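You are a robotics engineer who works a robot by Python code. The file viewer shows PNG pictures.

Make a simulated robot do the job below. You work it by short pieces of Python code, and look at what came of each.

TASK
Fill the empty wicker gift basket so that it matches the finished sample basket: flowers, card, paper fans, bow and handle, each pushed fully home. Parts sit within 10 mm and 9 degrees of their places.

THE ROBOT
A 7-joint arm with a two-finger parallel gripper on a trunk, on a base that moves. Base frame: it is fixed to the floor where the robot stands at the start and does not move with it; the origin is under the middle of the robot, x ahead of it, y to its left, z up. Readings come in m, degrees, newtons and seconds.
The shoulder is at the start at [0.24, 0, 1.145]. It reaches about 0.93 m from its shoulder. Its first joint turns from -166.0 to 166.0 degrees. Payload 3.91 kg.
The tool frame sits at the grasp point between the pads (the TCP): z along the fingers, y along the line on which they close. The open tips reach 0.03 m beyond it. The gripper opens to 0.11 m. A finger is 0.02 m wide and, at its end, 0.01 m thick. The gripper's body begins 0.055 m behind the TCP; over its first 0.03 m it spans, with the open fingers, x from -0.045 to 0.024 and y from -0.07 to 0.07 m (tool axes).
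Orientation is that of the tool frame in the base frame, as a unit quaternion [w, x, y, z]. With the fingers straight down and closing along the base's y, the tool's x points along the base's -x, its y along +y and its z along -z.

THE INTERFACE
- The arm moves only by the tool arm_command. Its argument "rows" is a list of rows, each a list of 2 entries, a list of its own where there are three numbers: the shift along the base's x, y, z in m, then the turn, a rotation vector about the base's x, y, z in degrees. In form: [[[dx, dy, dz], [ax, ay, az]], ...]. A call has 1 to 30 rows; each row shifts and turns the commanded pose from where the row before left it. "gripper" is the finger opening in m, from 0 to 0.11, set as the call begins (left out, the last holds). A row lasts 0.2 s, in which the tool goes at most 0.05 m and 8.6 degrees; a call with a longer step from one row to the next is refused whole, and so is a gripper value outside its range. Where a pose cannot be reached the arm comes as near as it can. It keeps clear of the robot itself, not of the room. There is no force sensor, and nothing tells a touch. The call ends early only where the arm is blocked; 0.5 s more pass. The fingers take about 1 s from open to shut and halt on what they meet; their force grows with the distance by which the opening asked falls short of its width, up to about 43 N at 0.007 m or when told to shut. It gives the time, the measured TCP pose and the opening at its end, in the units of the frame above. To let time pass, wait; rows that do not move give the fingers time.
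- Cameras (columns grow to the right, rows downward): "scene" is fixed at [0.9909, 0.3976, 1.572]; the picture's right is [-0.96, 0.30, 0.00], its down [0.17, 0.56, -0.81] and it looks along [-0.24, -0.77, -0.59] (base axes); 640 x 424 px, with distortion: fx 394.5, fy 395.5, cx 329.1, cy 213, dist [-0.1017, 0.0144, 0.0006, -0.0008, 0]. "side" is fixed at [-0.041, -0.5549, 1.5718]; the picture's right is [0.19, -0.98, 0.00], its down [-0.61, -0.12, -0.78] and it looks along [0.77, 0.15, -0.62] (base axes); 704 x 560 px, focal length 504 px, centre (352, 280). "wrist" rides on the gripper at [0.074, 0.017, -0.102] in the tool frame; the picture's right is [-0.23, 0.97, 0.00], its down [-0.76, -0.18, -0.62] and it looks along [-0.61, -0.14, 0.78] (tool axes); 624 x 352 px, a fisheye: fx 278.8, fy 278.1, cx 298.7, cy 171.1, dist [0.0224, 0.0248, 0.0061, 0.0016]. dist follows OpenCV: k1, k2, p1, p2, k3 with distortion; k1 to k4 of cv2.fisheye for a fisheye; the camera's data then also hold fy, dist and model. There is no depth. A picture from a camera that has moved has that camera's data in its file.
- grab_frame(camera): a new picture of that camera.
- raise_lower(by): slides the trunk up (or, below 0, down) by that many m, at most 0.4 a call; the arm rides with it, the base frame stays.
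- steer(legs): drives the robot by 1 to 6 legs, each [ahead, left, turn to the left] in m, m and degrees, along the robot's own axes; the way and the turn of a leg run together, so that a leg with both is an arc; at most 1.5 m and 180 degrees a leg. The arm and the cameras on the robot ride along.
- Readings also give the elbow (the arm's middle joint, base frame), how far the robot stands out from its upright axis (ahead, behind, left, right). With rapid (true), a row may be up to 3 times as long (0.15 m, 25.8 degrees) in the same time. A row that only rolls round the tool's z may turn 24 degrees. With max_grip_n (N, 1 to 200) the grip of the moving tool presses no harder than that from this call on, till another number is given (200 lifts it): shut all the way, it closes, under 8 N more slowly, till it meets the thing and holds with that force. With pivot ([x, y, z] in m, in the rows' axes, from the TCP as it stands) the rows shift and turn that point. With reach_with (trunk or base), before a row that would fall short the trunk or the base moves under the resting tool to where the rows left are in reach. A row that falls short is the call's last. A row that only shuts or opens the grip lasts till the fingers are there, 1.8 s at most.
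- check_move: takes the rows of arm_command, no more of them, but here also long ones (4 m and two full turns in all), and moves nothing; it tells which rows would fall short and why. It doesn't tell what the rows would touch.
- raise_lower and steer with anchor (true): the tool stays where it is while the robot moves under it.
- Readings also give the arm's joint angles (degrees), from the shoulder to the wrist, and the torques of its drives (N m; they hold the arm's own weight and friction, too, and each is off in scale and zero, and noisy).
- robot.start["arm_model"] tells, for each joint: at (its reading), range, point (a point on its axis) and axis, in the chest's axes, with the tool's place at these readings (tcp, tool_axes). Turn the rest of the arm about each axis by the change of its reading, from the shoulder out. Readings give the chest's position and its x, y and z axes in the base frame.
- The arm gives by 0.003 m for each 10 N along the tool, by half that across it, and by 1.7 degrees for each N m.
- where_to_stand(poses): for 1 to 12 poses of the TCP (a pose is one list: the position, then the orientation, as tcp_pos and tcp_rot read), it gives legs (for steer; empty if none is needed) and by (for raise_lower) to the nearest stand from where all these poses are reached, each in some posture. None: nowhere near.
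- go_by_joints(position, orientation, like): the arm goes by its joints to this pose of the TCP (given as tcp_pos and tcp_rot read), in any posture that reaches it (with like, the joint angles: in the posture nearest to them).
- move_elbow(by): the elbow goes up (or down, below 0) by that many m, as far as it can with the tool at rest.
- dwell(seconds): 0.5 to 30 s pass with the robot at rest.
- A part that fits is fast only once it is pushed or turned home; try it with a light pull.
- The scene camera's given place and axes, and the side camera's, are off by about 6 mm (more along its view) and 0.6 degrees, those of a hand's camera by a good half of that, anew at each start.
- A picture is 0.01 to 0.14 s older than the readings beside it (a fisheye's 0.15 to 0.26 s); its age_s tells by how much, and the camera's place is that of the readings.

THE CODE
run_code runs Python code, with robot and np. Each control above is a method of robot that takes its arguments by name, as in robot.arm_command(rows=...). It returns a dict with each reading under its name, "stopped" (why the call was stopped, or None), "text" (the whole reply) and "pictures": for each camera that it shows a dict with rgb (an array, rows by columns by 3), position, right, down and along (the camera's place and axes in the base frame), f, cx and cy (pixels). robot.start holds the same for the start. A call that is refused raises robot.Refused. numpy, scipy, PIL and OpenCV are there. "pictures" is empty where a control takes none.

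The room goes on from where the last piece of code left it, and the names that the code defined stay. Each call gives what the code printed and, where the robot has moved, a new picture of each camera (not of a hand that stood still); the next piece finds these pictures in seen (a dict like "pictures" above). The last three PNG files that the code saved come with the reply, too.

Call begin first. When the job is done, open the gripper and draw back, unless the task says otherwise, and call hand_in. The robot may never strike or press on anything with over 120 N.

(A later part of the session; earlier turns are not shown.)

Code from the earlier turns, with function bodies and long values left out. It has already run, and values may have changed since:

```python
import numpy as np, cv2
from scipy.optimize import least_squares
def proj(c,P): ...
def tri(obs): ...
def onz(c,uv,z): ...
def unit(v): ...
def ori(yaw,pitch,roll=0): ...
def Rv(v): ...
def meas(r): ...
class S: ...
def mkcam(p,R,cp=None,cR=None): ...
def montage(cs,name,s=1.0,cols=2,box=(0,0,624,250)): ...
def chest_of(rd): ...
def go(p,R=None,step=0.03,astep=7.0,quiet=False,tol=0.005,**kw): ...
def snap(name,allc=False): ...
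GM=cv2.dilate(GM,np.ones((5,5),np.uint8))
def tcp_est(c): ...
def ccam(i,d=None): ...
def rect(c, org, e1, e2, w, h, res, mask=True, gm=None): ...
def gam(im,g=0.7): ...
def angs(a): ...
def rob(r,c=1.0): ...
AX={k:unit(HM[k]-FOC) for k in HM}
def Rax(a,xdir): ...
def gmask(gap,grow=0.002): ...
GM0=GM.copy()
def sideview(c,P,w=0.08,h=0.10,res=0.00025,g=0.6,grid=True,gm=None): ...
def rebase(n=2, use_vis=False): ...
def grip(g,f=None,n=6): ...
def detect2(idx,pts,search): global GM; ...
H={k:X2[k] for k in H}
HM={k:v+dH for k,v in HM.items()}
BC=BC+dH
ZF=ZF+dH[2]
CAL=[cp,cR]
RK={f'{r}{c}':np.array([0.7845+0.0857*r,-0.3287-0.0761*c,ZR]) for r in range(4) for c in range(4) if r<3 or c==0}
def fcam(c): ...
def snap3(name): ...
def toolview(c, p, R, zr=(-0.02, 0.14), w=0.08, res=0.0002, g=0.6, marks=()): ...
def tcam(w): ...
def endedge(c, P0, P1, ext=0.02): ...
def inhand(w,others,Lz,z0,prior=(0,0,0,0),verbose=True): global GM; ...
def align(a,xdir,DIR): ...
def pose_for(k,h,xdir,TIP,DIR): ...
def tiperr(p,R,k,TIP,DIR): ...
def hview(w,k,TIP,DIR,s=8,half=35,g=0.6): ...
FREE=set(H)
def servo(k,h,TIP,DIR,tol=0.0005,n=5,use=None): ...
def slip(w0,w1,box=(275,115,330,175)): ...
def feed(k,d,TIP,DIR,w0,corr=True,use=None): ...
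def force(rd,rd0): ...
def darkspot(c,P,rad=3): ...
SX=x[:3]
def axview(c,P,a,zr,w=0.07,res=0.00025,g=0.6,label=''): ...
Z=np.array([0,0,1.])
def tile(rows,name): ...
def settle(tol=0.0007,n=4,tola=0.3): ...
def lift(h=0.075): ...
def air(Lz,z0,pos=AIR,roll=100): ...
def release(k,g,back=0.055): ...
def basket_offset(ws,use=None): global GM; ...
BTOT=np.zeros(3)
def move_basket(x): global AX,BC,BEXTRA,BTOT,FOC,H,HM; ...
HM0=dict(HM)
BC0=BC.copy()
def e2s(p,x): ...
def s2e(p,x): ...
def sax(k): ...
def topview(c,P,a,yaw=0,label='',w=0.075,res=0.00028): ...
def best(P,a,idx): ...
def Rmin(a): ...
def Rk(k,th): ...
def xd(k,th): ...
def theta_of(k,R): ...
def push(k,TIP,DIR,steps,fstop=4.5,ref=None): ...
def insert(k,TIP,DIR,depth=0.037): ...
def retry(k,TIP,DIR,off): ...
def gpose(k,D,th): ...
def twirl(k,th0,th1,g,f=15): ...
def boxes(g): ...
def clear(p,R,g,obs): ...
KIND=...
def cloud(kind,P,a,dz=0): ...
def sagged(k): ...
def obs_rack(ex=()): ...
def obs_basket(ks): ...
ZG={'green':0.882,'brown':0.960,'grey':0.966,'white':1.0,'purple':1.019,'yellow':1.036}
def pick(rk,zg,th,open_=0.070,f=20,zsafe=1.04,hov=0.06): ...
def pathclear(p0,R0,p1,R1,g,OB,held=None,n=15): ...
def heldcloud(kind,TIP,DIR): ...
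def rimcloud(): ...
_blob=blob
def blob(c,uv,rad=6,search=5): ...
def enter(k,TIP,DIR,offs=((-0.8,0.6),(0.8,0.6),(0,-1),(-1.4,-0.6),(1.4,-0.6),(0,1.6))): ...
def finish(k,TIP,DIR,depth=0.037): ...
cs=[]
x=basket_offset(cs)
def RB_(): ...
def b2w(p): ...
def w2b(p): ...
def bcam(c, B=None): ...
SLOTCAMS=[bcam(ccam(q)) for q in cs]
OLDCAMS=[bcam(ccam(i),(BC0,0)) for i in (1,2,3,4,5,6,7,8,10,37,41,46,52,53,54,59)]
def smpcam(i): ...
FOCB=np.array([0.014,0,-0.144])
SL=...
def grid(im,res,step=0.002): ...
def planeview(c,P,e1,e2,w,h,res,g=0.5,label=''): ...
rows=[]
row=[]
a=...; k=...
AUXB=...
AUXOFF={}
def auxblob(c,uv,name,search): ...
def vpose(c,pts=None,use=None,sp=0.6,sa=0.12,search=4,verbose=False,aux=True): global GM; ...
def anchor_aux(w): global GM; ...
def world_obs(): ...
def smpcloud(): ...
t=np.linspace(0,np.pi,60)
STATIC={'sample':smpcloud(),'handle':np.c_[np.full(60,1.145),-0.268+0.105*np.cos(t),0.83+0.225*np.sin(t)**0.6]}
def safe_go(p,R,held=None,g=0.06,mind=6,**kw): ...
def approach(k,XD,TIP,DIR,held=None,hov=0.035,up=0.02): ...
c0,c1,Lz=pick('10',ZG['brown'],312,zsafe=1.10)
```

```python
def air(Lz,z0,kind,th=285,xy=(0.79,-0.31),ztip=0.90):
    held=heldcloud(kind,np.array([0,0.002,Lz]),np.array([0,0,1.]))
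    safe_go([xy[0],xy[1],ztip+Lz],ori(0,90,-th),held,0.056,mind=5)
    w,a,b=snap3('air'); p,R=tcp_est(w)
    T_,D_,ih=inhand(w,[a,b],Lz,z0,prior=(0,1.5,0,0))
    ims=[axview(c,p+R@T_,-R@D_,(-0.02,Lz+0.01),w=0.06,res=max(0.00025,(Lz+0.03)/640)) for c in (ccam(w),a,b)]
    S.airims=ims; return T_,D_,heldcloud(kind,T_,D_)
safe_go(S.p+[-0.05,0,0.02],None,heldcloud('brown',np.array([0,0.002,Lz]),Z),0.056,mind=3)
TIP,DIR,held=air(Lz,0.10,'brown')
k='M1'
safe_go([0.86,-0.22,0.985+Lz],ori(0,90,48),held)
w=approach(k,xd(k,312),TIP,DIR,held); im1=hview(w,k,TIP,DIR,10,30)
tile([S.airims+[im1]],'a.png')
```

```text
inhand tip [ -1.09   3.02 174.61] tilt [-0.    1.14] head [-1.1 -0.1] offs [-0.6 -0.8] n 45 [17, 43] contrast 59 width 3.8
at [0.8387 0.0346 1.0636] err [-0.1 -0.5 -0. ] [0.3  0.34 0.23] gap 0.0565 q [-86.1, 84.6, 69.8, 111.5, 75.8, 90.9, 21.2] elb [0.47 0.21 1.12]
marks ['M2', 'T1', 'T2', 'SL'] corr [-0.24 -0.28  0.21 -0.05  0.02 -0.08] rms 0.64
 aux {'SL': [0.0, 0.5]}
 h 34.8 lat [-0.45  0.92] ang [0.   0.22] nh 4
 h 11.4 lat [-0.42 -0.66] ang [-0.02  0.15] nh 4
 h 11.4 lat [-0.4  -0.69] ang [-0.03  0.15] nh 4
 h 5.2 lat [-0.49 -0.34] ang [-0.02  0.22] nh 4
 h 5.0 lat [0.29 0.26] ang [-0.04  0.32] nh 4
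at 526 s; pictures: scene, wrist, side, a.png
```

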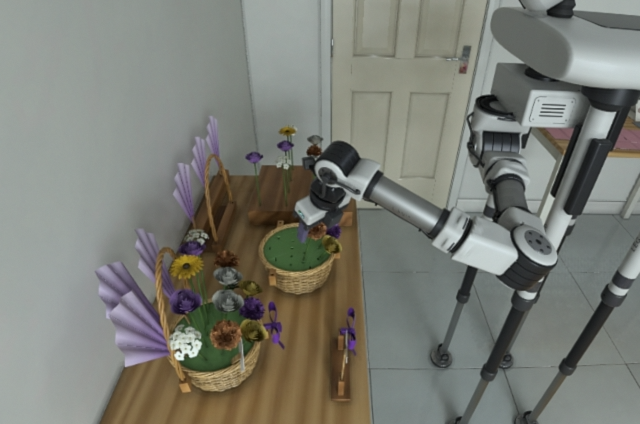

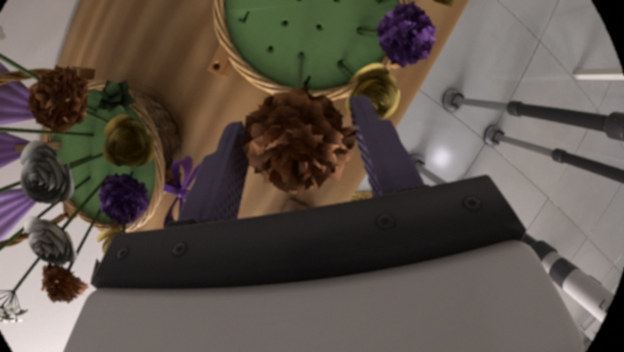

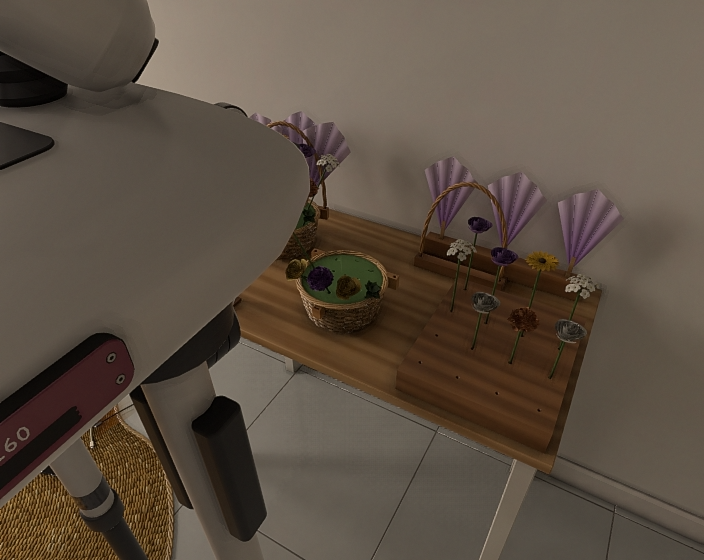

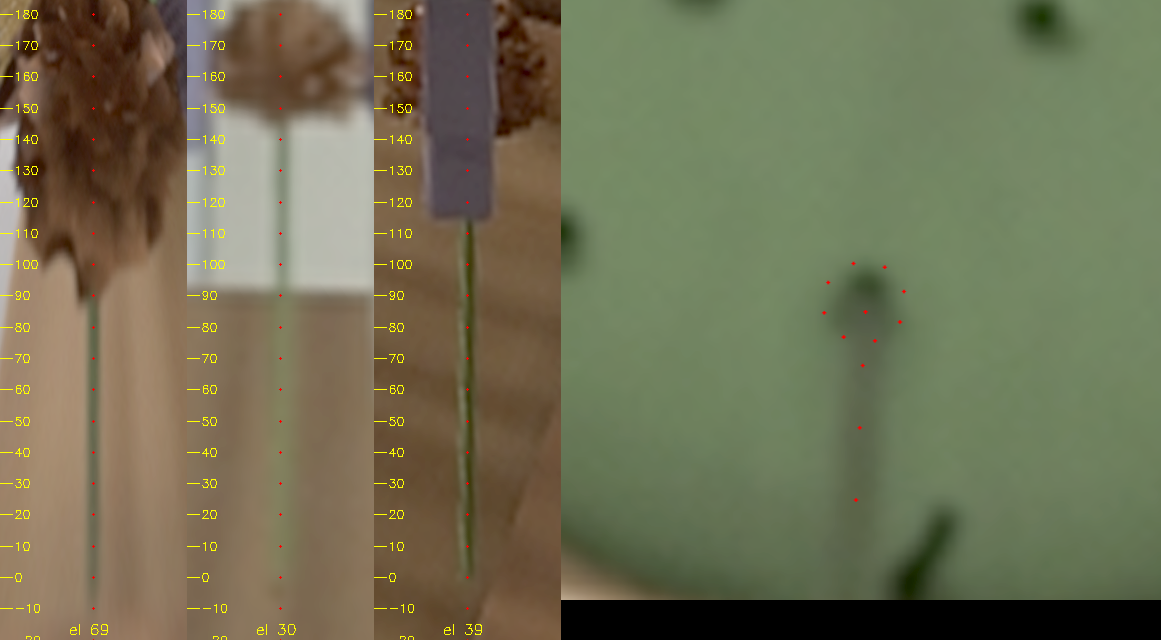

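```python
def seat(k,TIP,DIR,g=0.074,back=0.06):
    T2,ok=enter(k,TIP,DIR)
    if ok: w,ok=finish(k,T2,DIR)
    if not ok: print('NOT SEATED'); return False
    S.wseat=w; wr=release(k,g,back); wa=snap('after'); vpose(wa,verbose=True)
    S.seatims=[gam(cv2.resize(q['rgb'][0:220,170:430],None,fx=2,fy=2,interpolation=cv2.INTER_CUBIC)) for q in (w,wr,wa)]
    return True
ok=seat(k,TIP,DIR)
if ok: tile([S.seatims],'a.png')
```

```text
cmd -2.0 h -2.4 dF 0.1 [-0.1 -0.1] lat [0.4 0.6] slip [0. 0.] nh 4
  cmd -7.0 h -6.7 dF 0.3 [0.1 0.2] lat [ 1.3 -0.2] slip [-0.25 -0.25] nh 4
  cmd -10.0 h -10.4 dF -0.8 [ 0.5 -0.3] lat [ 1.2 -0.7] slip [-0.25 -0.5 ] nh 4
  cmd -18.0 h -17.5 dF 0.5 [-1.2  0.9] lat [ 0.9 -0.2] slip [-0.25 -0.5 ] nh 4
  cmd -26.0 h -25.5 dF 0.3 [0.1 0.7] lat [-0.3  0. ] slip [0. 0.] nh 4
  cmd -34.0 h -33.2 dF 1.0 [ 0.9 -1.2] lat [0.3 0. ] slip [ 0.   -0.25] nh 4
  cmd -38.0 h -36.9 dF 0.0 [-0.2 -0.2] lat [ 0.4 -0.5] slip [ 0.   -0.25] nh 4
  cmd -39.5 h -37.2 dF 1.0 [-0.2  1.5] lat [ 0.4 -0.5] slip [ 0.   -0.25] nh 4
  cmd -40.7 h -36.8 dF 3.3 [0.1 1.3] lat [ 0.5 -0.4] slip [ 0.   -0.25] nh 4
  cmd -41.9 h -36.9 dF 6.3 [0.1 0.7] lat [ 0.5 -0.4] slip [ 0.   -0.25] nh 4
 home at -36.9 stopped by force True
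  cmd -38.4 h -36.7 dF 1.0 [-0.7  2. ] lat [ 0.1 -0.4] slip [0. 0.] nh 4
gap 0.0748 tcp [ 1.2  0.1 -1.7]
marks ['M2', 'T1', 'T2', 'SL'] corr [-0.04  0.02  0.07  0.01 -0.01 -0.06] rms 0.3
at 544 s; pictures: scene, wrist, side, a.png
```

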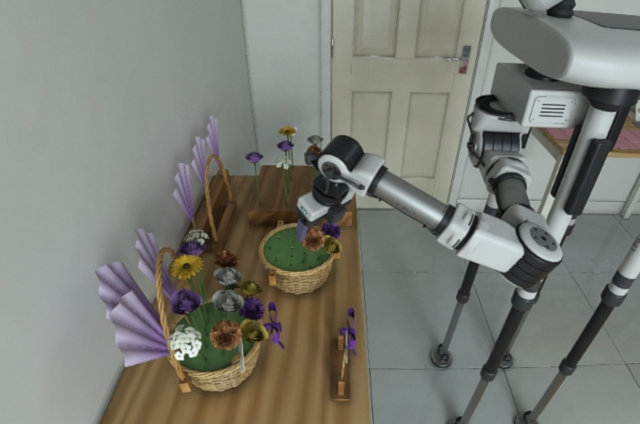

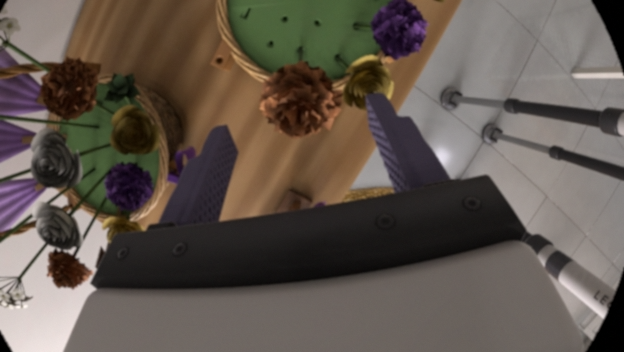

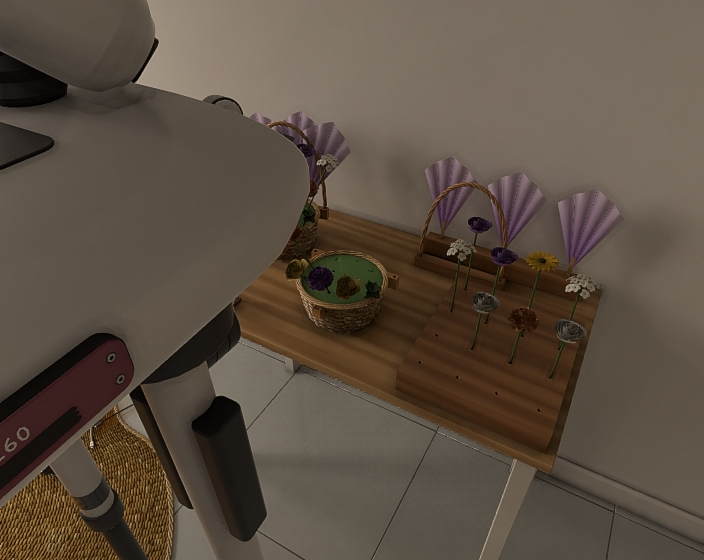

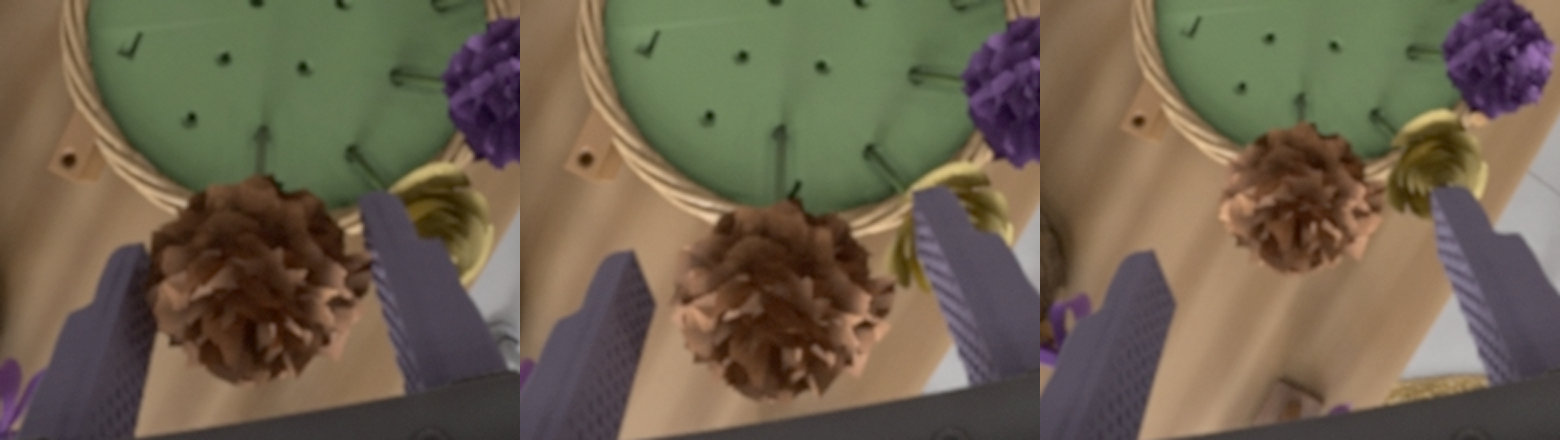

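```python
def cycle(rk,k,th,z0=0.09,via=(0.86,-0.22),ztr=0.985,g=0.074,open_=0.072,airxy=(0.79,-0.31),airz=0.90):
    kind=KIND[k]; zg=ZG[kind]; zs=max(1.10,zg+0.075)
    safe_go([0.87,-0.20,max(zs,S.p[2])+0.01],ori(0,90,-th),None,g)
    R=ori(0,90,-th); safe_go([*RK[rk][:2],zs],R,None,open_)
    c0,c1,Lz=pick(rk,zg,th,zsafe=zs,open_=open_); print('Lz',Lz)
    S.pickims=[gam(cv2.resize(q['rgb'][0:220,170:430],None,fx=1.5,fy=1.5,interpolation=cv2.INTER_CUBIC)) for q in (c0,c1)]
    if not 0.04<c1['rd']['finger_gap']<0.064: raise RuntimeError('odd gap')
    lift(0.075); S.Lz=Lz
    h0=heldcloud(kind,np.array([0,0.002,Lz]),Z)
    safe_go([max(0.79,S.p[0]-0.086),S.p[1],S.p[2]+0.03],None,h0,0.056,mind=2)
    TIP,DIR,held=air(Lz,z0,kind,xy=airxy,ztip=airz); S.TIP,S.DIR,S.held=TIP,DIR,held
    tile([S.airims+S.pickims],'b.png')
    safe_go([*via,ztr+Lz],R,held)
    w=approach(k,xd(k,th),TIP,DIR,held); im1=hview(w,k,TIP,DIR,7,30)
    ok=seat(k,TIP,DIR,g)
    tile([[im1]+(S.seatims[::2] if ok else [])],'a.png'); return ok
cycle('11','M2',312)
```

```text
settled [ 1.1  0.1 -0.7] [0.03 0.44 0.06] 1
 settled [-0.6 -0.   0.2] [ 0.03 -0.07 -0.01] 3
gap 0.0524 tcp [-0.5 -0.   1.2]
 head shift px (array([-1.5 ,  0.25]), 0.9315115809440613) q [-19.9, 98.7, 93.7, 99.8, 82.0, 84.9, -30.5]
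Lz 0.18116916563391705
inhand tip [ -0.86   1.98 181.17] tilt [-1.12  0.3 ] head [2.3 1.1] offs [-1.6 -1.1] n 47 [19, 47] contrast 56 width 3.8
at [ 0.8299 -0.0398  1.0781] err [-1.   1.9 -1.1] [0.24 0.   0.03] gap 0.0523 q [-79.5, 90.5, 68.7, 122.5, 82.2, 92.3, 4.6] elb [0.51 0.2  1.16]
marks ['T3', 'T1', 'T2', 'M3', 'SL'] corr [ 0.32 -0.83  0.27 -0.12 -0.06 -0.06] rms 0.29
 aux {'SL': [-0.2, -0.1]}
 h 34.1 lat [-0.22 -0.57] ang [-0.12 -0.08] nh 5
 h 12.2 lat [-0.81 -0.09] ang [-0.13 -0.03] nh 5
 h 12.3 lat [-0.8  -0.16] ang [-0.15 -0.06] nh 5
 h 5.2 lat [0.95 0.76] ang [-0.14 -0.04] nh 5
 h 5.1 lat [0.23 0.11] ang [-0.24 -0.07] nh 5
  cmd -2.0 h -2.0 dF -2.2 [-0.9  1.8] lat [-0.5 -0.2] slip [0. 0.] nh 5
  cmd -7.0 h -7.1 dF 0.4 [ 0.5 -0.7] lat [-0.   0.4] slip [0. 0.] nh 5
  cmd -10.0 h -9.9 dF 0.9 [0.5 0.4] lat [0.4 0.6] slip [0. 0.] nh 5
  cmd -18.0 h -17.9 dF -0.7 [-0.5 -0.1] lat [0.1 0.2] slip [0. 0.] nh 5
  cmd -26.0 h -26.2 dF 0.2 [ 0.2 -0.2] lat [-0.3 -0.6] slip [0. 0.] nh 5
  cmd -34.0 h -32.3 dF -0.8 [0.3 0.3] lat [ 0.1 -0.2] slip [0. 0.] nh 5
  cmd -38.0 h -36.6 dF 1.5 [-1.1  0.8] lat [ 0.3 -0.3] slip [0. 0.] nh 4
  cmd -39.5 h -37.0 dF 2.1 [-0.8  1.2] lat [ 0.1 -0.3] slip [0. 0.] nh 4
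  cmd -40.7 h -36.9 dF 7.0 [0.1 0.1] lat [ 0.1 -0.3] slip [0. 0.] nh 4
 home at -36.9 stopped by force True
  cmd -38.4 h -36.9 dF 3.1 [-0.9  0.6] lat [-0.1 -0.5] slip [0. 0.] nh 4
gap 0.0743 tcp [-0.3 -0.6 -1.2]
marks ['T3', 'T1', 'T2', 'M3', 'SL'] corr [-0.3   0.11  0.07  0.03  0.04 -0.07] rms 0.48
at 596 s; pictures: scene, wrist, side, b.png, a.png
```

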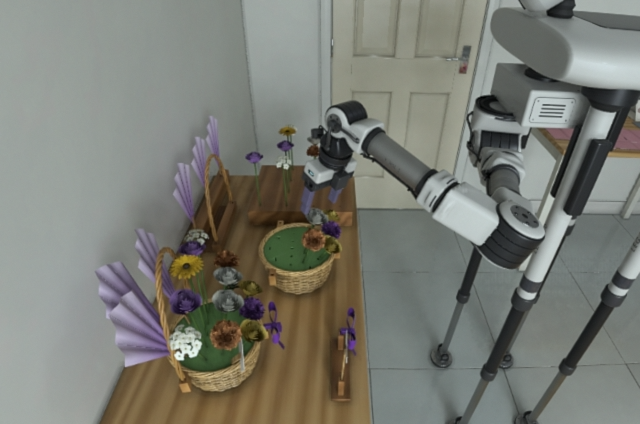

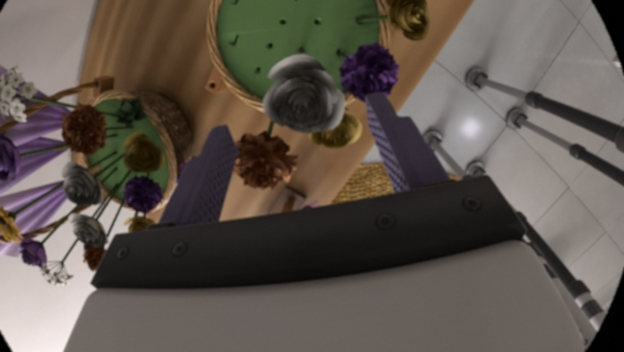

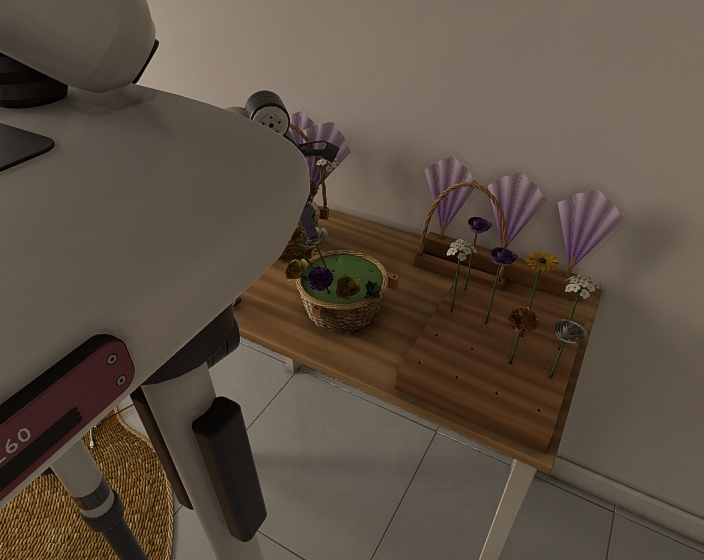

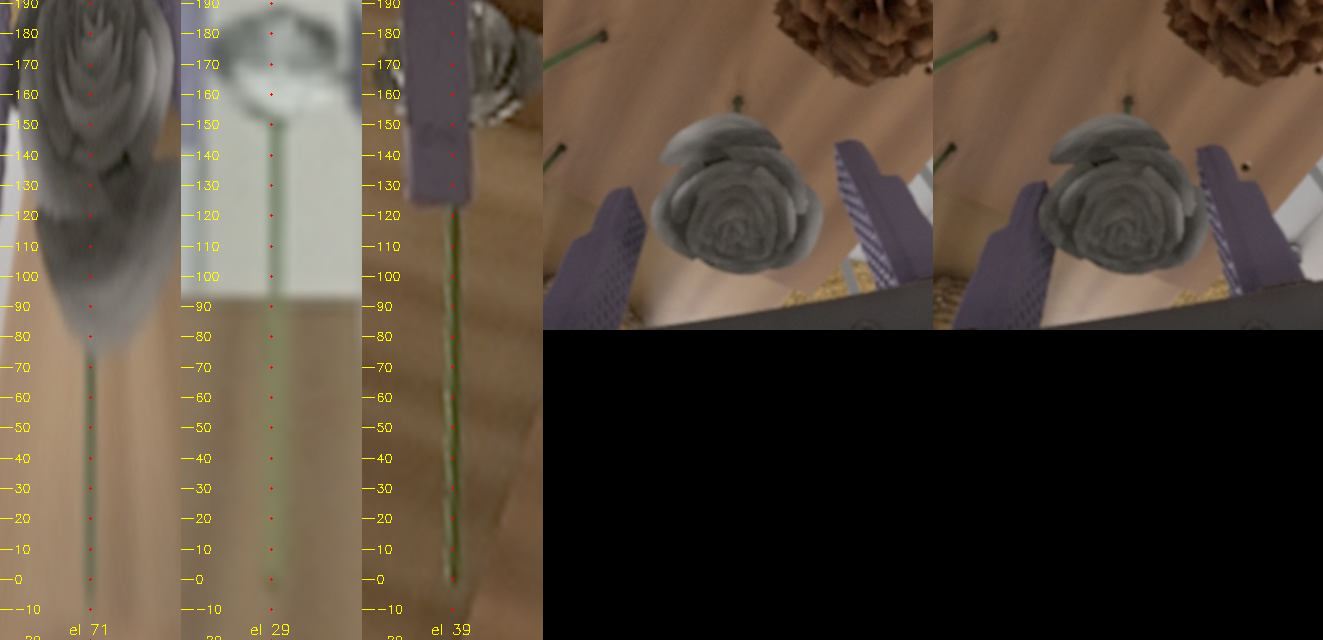

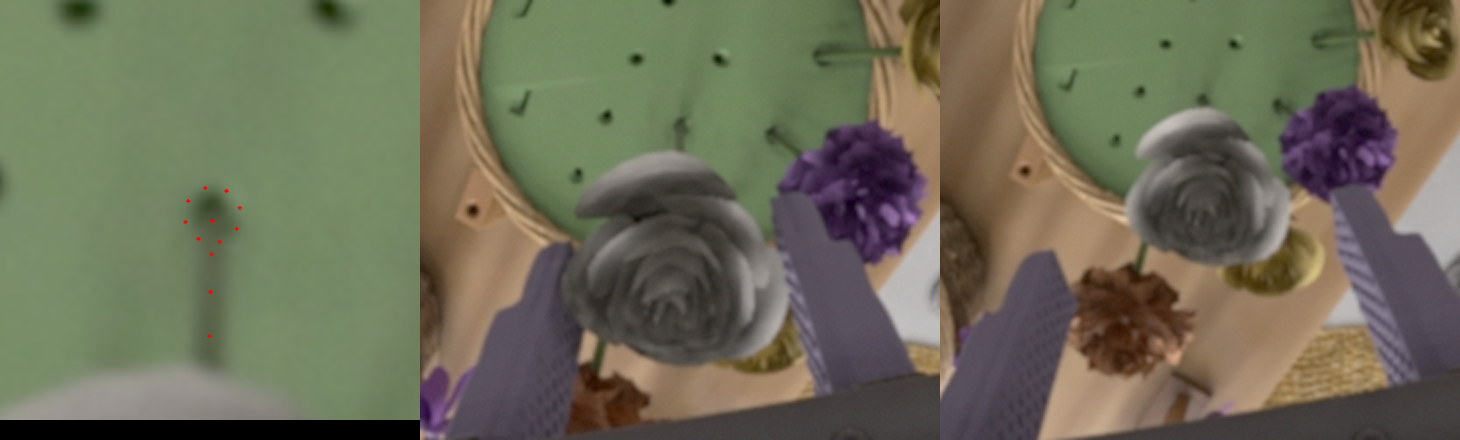

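```python
cycle('13','M3',312,z0=0.11)
```

```text
settled [-0.6 -0.2  1.3] [-0.2   0.22  0.16] 1
 settled [-0.5 -0.1  0.2] [ 0.09 -0.04 -0.  ] 1
gap 0.0525 tcp [-0.1 -0.5  0.3]
 head shift px (array([-2. ,  1.5]), 0.9439700245857239) q [4.3, 98.0, 96.2, 77.1, 80.7, 85.9, -31.7]
Lz 0.1811285681857958
inhand tip [ -0.19   1.89 181.13] tilt [-0.45  0.28] head [1.1 1.1] offs [-1.  -0.9] n 43 [23, 47] contrast 52 width 3.8
at [ 0.8322 -0.1318  1.079 ] err [-0.8 -0.7 -0.9] [ 0.28  0.06 -0.28] gap 0.0525 q [-64.0, 102.3, 74.1, 126.2, 85.8, 95.5, -14.3] elb [0.6  0.15 1.23]
marks ['T3', 'M4', 'T1', 'T4', 'T2', 'SL'] corr [ 0.16  0.14 -0.41 -0.03  0.01 -0.01] rms 0.48
 aux {'AC': [-0.8, 1.0], 'SL': [-0.1, -0.3]}
 h 33.9 lat [-0.24  0.31] ang [-0.09  0.05] nh 7
 h 12.6 lat [-1.42 -0.36] ang [-0.07  0.06] nh 6
 h 12.5 lat [-0.02  0.22] ang [-0.05  0.05] nh 6
 h 12.6 lat [-0.02  0.18] ang [-0.06  0.05] nh 6
 h 5.6 lat [-0.16  0.12] ang [-0.09  0.12] nh 6
  cmd -2.0 h -1.3 dF -1.0 [-1.2  0.4] lat [ 1.  -0.4] slip [0. 0.] nh 6
  cmd -7.0 h -6.3 dF 1.3 [ 0.7 -0.2] lat [ 1.4 -0.3] slip [ 0.   -0.25] nh 6
  cmd -10.0 h -9.7 dF -1.2 [-0.1  0.2] lat [ 0.7 -0.1] slip [ 0.   -0.25] nh 6
  cmd -18.0 h -18.1 dF 0.6 [-1.2  0.6] lat [-0.1  0.1] slip [0. 0.] nh 6
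  cmd -26.0 h -26.7 dF -1.6 [ 1.  -0.1] lat [0.8 0.3] slip [ 0.   -0.25] nh 6
  cmd -34.0 h -35.0 dF 1.0 [-1.2  0.6] lat [-0.4 -0.2] slip [0. 0.] nh 6
  cmd -38.0 h -36.9 dF 2.0 [-0.  1.] lat [-0.7 -0.1] slip [0. 0.] nh 6
  cmd -39.5 h -37.1 dF 4.8 [0.3 0. ] lat [-0.5 -0.1] slip [0. 0.] nh 6
 home at -37.1 stopped by force True
  cmd -38.6 h -37.2 dF 3.2 [-0.3  0.3] lat [-0.4 -0.1] slip [0. 0.] nh 6
gap 0.0747 tcp [ 1.1 -0.3 -0.7]
marks ['T3', 'M4', 'T1', 'T4', 'T2', 'AC', 'SL'] corr [ 0.03  0.28 -0.43 -0.    0.05 -0.16] rms 0.66
at 646 s; pictures: scene, wrist, side, b.png, a.png
```

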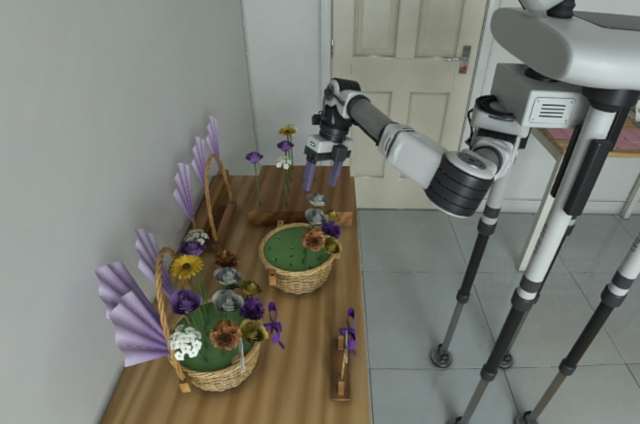

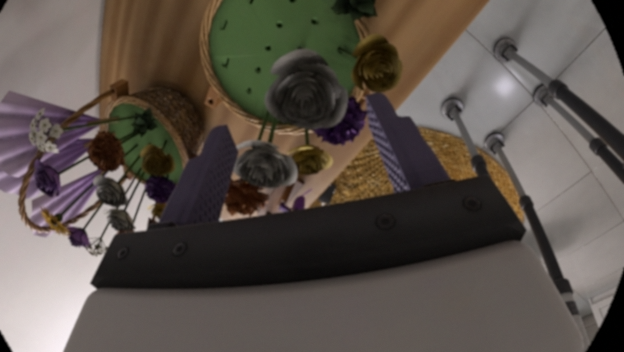

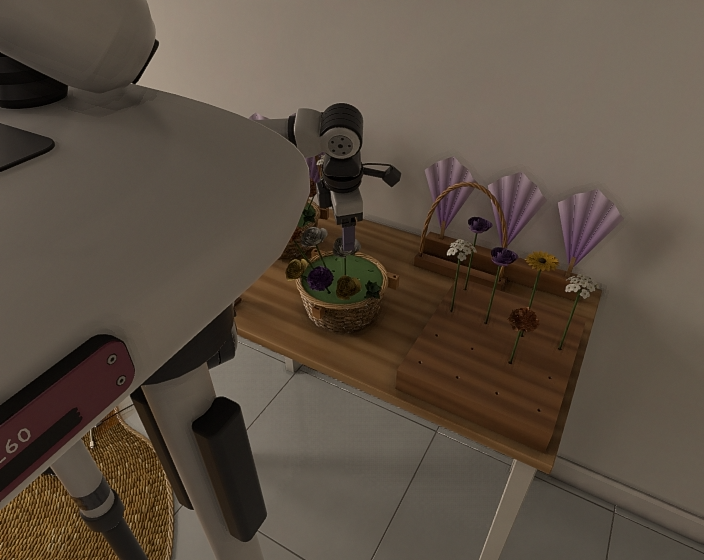

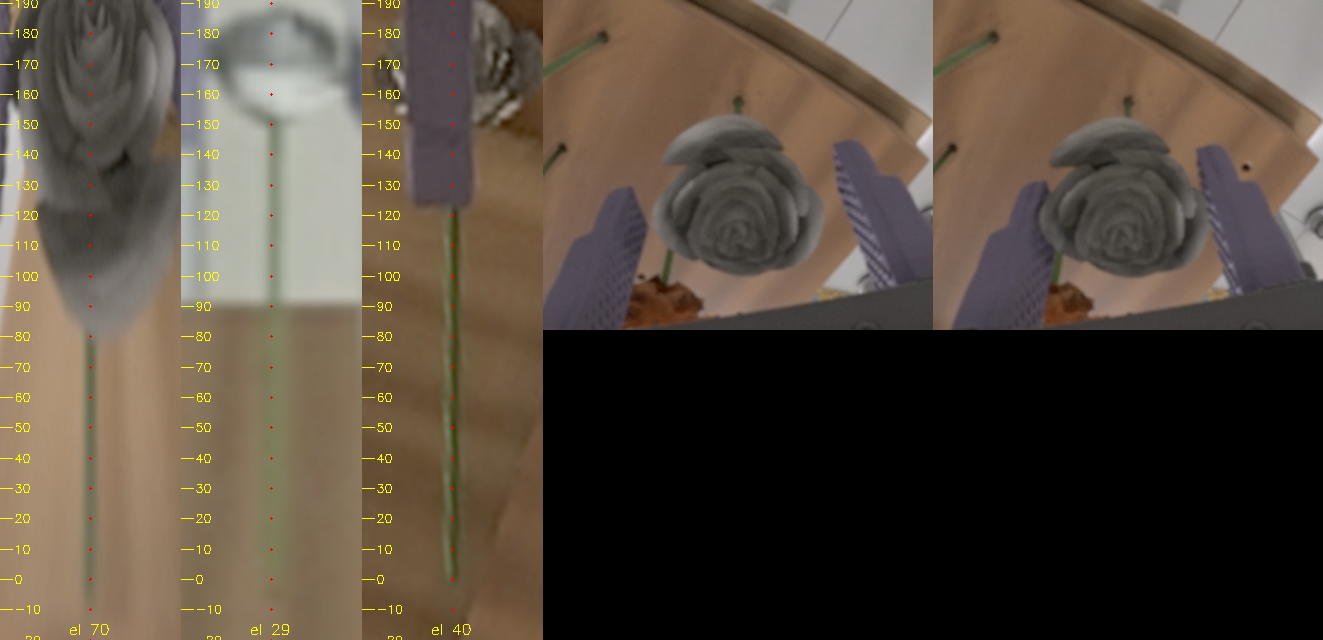

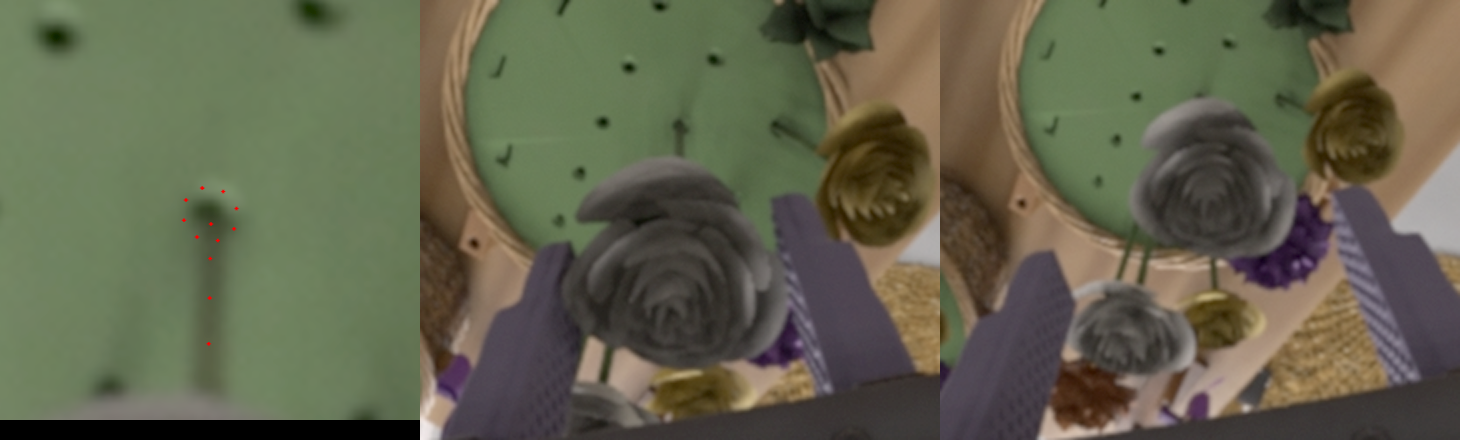

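```python
cycle('12','M4',318,z0=0.10,via=(0.87,-0.23),open_=0.070,g=0.072)
```

```text
settled [0.2 0.5 0.1] [-0.01  0.34 -0.07] 1
 settled [-0.6 -0.5 -0.2] [ 0.09 -0.26 -0.05] 2
gap 0.057 tcp [-0.3 -2.3  0.4]
 head shift px (array([-3.75,  7.  ]), 0.9126582741737366) q [-8.1, 97.1, 94.4, 90.1, 83.1, 85.5, -38.7]
Lz 0.17494814520980695
inhand tip [ -2.59   1.21 174.95] tilt [-0.28  0.46] head [-1.8 -0. ] offs [ 0.1 -0.4] n 45 [31, 43] contrast 63 width 3.8
at [ 0.8424 -0.2147  1.064 ] err [-0.5 -0.4  0.7] [-0.51  0.21  0.26] gap 0.057 q [-43.5, 110.6, 84.4, 120.7, 85.8, 100.7, -33.7] elb [0.68 0.06 1.27]
marks ['T3', 'T4', 'T2', 'T5', 'SL'] corr [ 0.3  -0.03 -0.12 -0.03 -0.04 -0.06] rms 0.32
 aux {'AC': [-0.6, 1.0]}
 h 34.6 lat [-0.    0.73] ang [ 0.47 -0.25] nh 6
 h 12.5 lat [-0.87 -0.29] ang [0.24 0.06] nh 6
 h 12.6 lat [-0.86 -0.34] ang [0.22 0.06] nh 6
 h 4.1 lat [0.6  0.87] ang [0.22 0.06] nh 6
 h 5.1 lat [-0.27 -0.14] ang [0.28 0.07] nh 6
  cmd -2.0 h -2.3 dF 0.1 [ 0.3 -0.1] lat [-0.5 -0.4] slip [0. 0.] nh 6
  cmd -7.0 h -7.3 dF -0.8 [-0.1  0.1] lat [ 0.1 -0.5] slip [0. 0.] nh 6
  cmd -10.0 h -10.3 dF 0.5 [-0.2  0.5] lat [-0.  -0.1] slip [ 0.   -0.25] nh 6
  cmd -18.0 h -17.9 dF -1.5 [-1.4 -0.3] lat [ 1.  -0.3] slip [-0.25 -0.5 ] nh 5
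  cmd -26.0 h -26.2 dF 0.5 [0.8 1.4] lat [ 1.2 -0.2] slip [ 0.  -0.5] nh 5
  cmd -34.0 h -33.9 dF -0.4 [-0.8 -0.3] lat [ 0.7 -0.1] slip [ 0.   -0.25] nh 5
  cmd -38.0 h -36.5 dF 1.8 [-0.3 -0.2] lat [-0.3 -0.1] slip [0. 0.] nh 5
  cmd -39.5 h -36.5 dF 5.1 [ 0.2 -0.6] lat [-0.3 -0.1] slip [0. 0.] nh 5
 home at -36.5 stopped by force True
  cmd -38.0 h -36.5 dF 2.8 [-0.2 -0.4] lat [-0.4 -0.1] slip [0. 0.] nh 5
gap 0.0715 tcp [ 0.5  0.1 -1.7]
marks ['T3', 'T1', 'T4', 'T2', 'T5', 'AC'] corr [ 0.16  0.97 -0.5  -0.1  -0.    0.04] rms 0.86
at 695 s; pictures: scene, wrist, side, b.png, a.png
```

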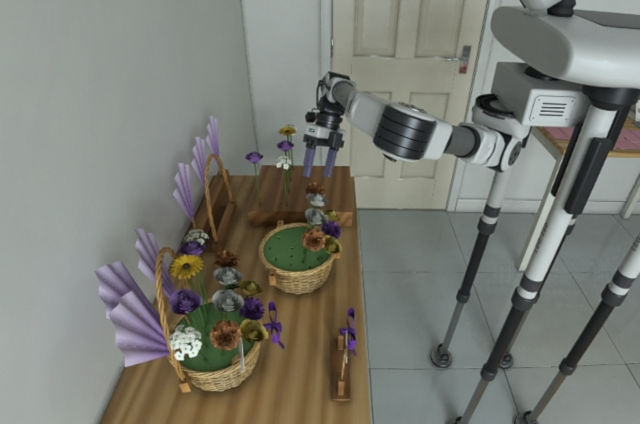

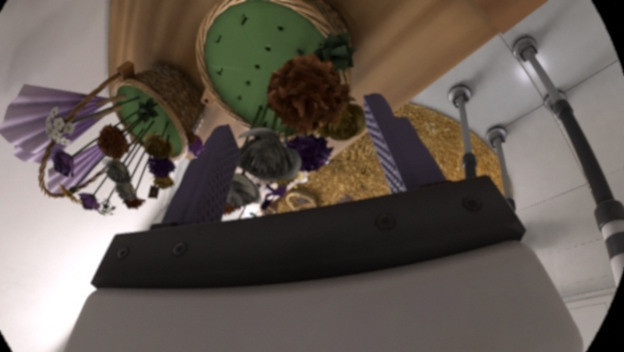

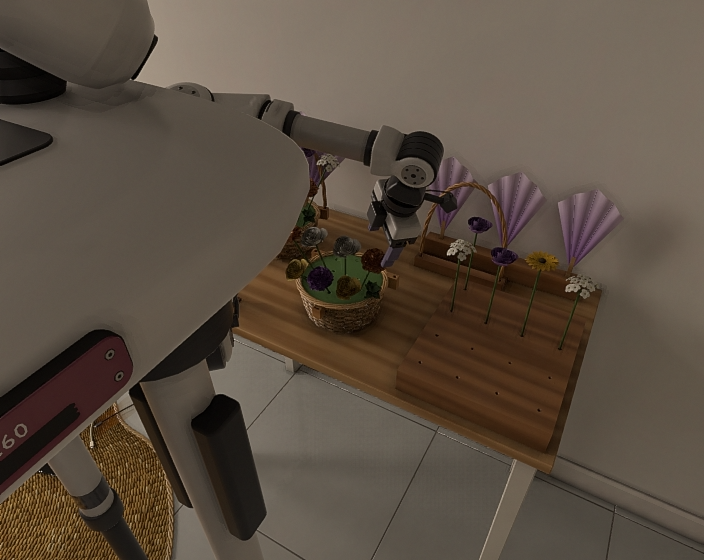

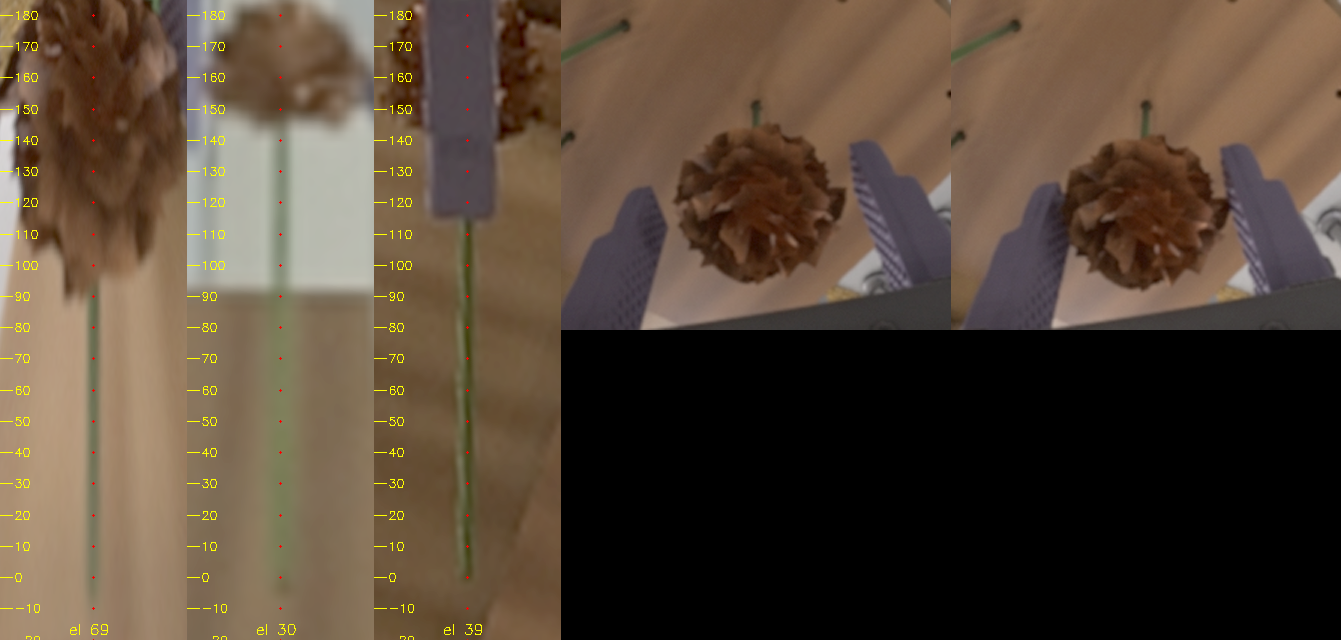

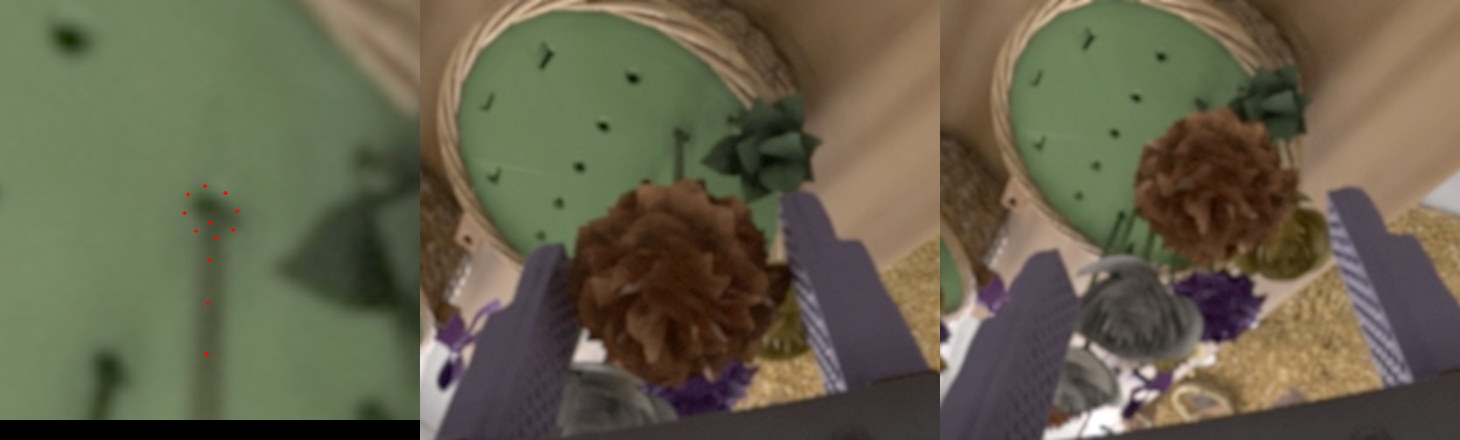

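```python
cycle('20','T1',305,z0=0.12,via=(0.94,-0.23),ztr=0.93,airxy=(0.80,-0.32),airz=0.88,open_=0.074,g=0.078)
```

```text
settled [-0.6 -0.8 -0.8] [ 0.16 -0.4   0.16] 1
 settled [ 1.3  0.9 -0.5] [-0.13 -0.08 -0.17] 3
gap 0.0507 tcp [2.1 1.4 0.1]
 head shift px (array([-3.25, -0.25]), 0.9775971174240112) q [-25.2, 97.1, 89.0, 87.4, 82.9, 91.2, -6.4]
Lz 0.21441501543962949
inhand tip [ -1.23   4.11 214.42] tilt [-0.24  0.88] head [-0.4  1.1] offs [-1.4 -0.2] n 58 [43, 61] contrast 40 width 4.0
at [0.914  0.0753 1.0987] err [ 1.4  0.9 -0.7] [ 0.05 -0.12 -0.13] gap 0.0507 q [-70.8, 94.4, 73.7, 80.3, 65.4, 100.6, 39.8] elb [0.57 0.18 1.18]
marks ['T2', 'SL'] corr [-0.08 -0.42  0.01 -0.06  0.01 -0.03] rms 0.58
 aux {'AL': [-0.9, 1.2], 'SL': [-0.1, 0.7]}
 h 34.5 lat [-0.07 -1.75] ang [-0.09 -0.03] nh 3
 h 12.3 lat [ 1.58 -0.22] ang [ 0.18 -0.33] nh 3
 h 13.5 lat [-0.02 -0.11] ang [-0.13  0.08] nh 3
 h 13.4 lat [ 0.01 -0.1 ] ang [-0.13  0.08] nh 3
 h 4.7 lat [-0.73  0.9 ] ang [-0.08  0.06] nh 3
 h 4.3 lat [-0.04 -0.14] ang [-0.12  0.1 ] nh 3
  cmd -2.0 h -2.4 dF 0.1 [0.3 0.1] lat [-0.2 -0.6] slip [0. 0.] nh 3
  cmd -7.0 h -7.9 dF -0.6 [0.2 0.1] lat [-0.5  0.1] slip [0. 0.] nh 3
  cmd -10.0 h -11.4 dF 0.2 [ 0.1 -0.2] lat [-0.  -0.4] slip [0. 0.] nh 3
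  cmd -18.0 h -18.0 dF 0.0 [-0.5 -0.8] lat [-1.3 -0.1] slip [0.   0.25] nh 3
  cmd -26.0 h -27.0 dF 0.5 [0.4 1. ] lat [ 0.4 -0.2] slip [0. 0.] nh 3
  cmd -34.0 h -34.0 dF -0.6 [ 0.2 -0.3] lat [0.8 0. ] slip [0. 0.] nh 3
  cmd -38.0 h -35.9 dF 5.2 [-0.2 -0. ] lat [0.6 0.1] slip [0. 0.] nh 3
 home at -35.9 stopped by force True
  cmd -37.4 h -35.8 dF 3.2 [-0.5 -0. ] lat [0.1 0.2] slip [0. 0.] nh 3
gap 0.0779 tcp [-0.2  0.  -1. ]
marks ['T2', 'AL', 'SL'] corr [ 0.19 -0.17  0.21 -0.04 -0.03 -0.03] rms 0.46
at 745 s; pictures: scene, wrist, side, b.png, a.png
```

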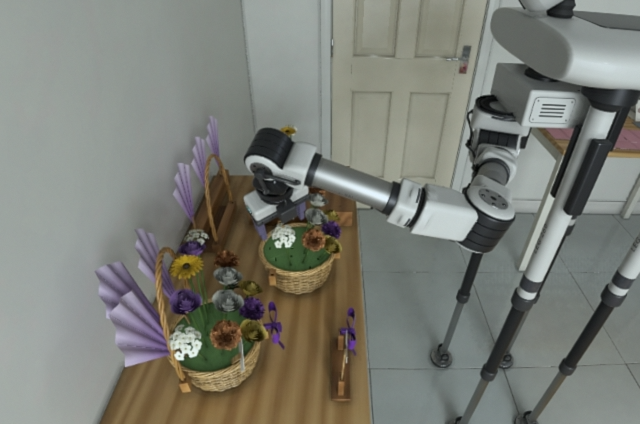

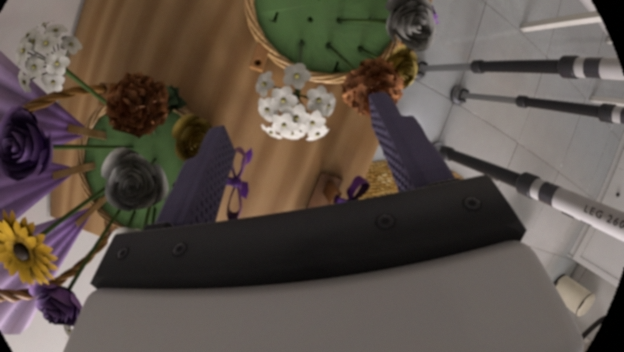

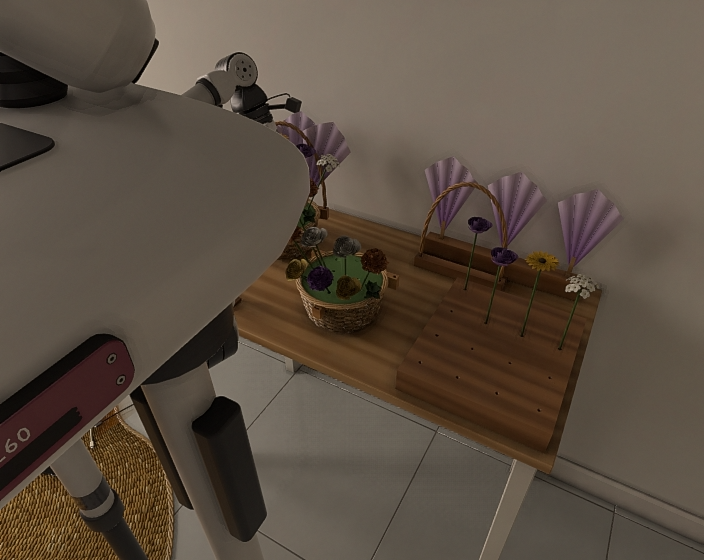

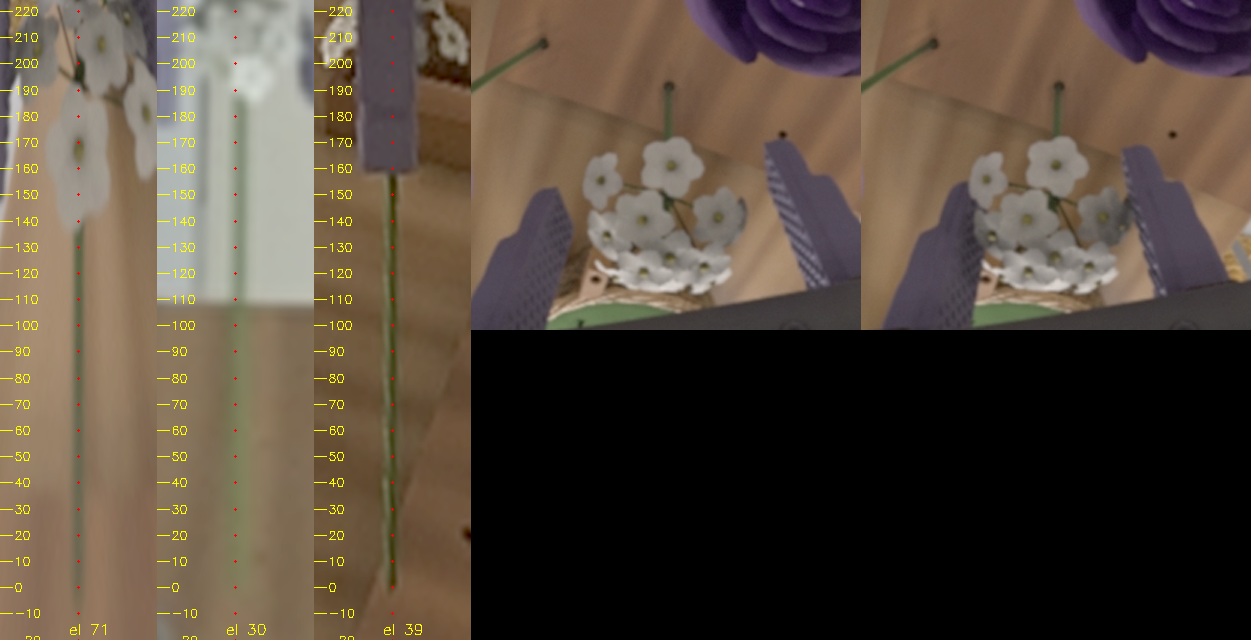

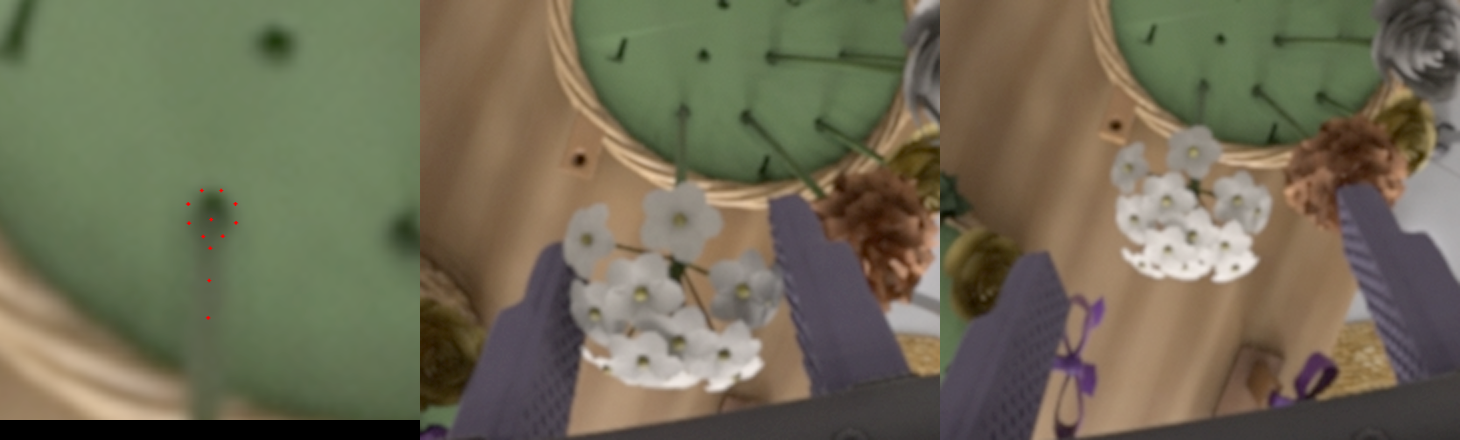

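```python
cycle('21','T2',292,z0=0.12,via=(0.94,-0.23),ztr=0.925,airxy=(0.80,-0.32),airz=0.875,open_=0.074,g=0.078)
```

```text
settled [ 0.4 -0.6 -1.2] [-0.02 -0.19  0.07] 1
 settled [ 0.1 -0.8 -1.5] [-0.03 -0.24  0.06] 0
gap 0.0513 tcp [ 0.5 -0.7 -0.6]
 head shift px (array([-3.,  0.]), 0.8998145461082458) q [-13.9, 102.3, 93.1, 79.1, 77.4, 89.3, 4.0]
Lz 0.23246464865630434
inhand tip [  1.12   2.69 232.46] tilt [-0.45  0.66] head [2.8 0.2] offs [-1.1 -0.4] n 70 [48, 68] contrast 40 width 4.1
at [0.9127 0.0052 1.131 ] err [ 1.   2.8 -0.6] [-0.19  0.11 -0.15] gap 0.0513 q [-67.2, 101.2, 73.6, 89.6, 67.3, 99.9, 40.7] elb [0.58 0.16 1.22]
 h 35.1 lat [-0.05 -0.16] ang [ 0.15 -0.21] nh 1
 h 12.0 lat [-0.52  0.43] ang [ 0.05 -0.12] nh 1
 h 12.1 lat [-0.48  0.45] ang [ 0.05 -0.12] nh 1
 h 4.3 lat [0.31 0.76] ang [ 0.05 -0.25] nh 1
 h 4.3 lat [0.29 0.82] ang [ 0.06 -0.25] nh 1
 h 4.5 lat [ 0.55 -0.29] ang [ 0.04 -0.21] nh 1
 h 4.4 lat [ 0.58 -0.25] ang [ 0.05 -0.21] nh 1
 h 4.9 lat [-0.4  -0.62] ang [ 0.13 -0.16] nh 1
  cmd -2.0 h -3.5 dF 0.6 [ 0.4 -0.1] lat [ 0.1 -0.5] slip [0. 0.] nh 1
  cmd -7.0 h -8.9 dF -1.1 [-0.1 -0.6] lat [-0.6 -0.5] slip [0. 0.] nh 1
  cmd -10.0 h -10.7 dF 0.0 [-0.1 -0.2] lat [-1.  -0.4] slip [0.   0.25] nh 1
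  cmd -18.0 h -18.7 dF -0.4 [0.4 0.8] lat [-0.4 -0.4] slip [0. 0.] nh 1
  cmd -26.0 h -27.2 dF 0.0 [0.1 0.4] lat [0.2 0.5] slip [0. 0.] nh 1
  cmd -34.0 h -35.2 dF -0.3 [-0.5  0.6] lat [-0.4  0.1] slip [0. 0.] nh 1
  cmd -38.0 h -36.5 dF 5.7 [0.8 0. ] lat [-0.   0.3] slip [0. 0.] nh 1
 home at -36.5 stopped by force True
gap 0.0784 tcp [ 0.5 -1.4 -2.3]
marks ['T3'] corr [-0.11  0.3  -0.03  0.05  0.02 -0.01] rms 0.12
at 795 s; pictures: scene, wrist, side, b.png, a.png
```

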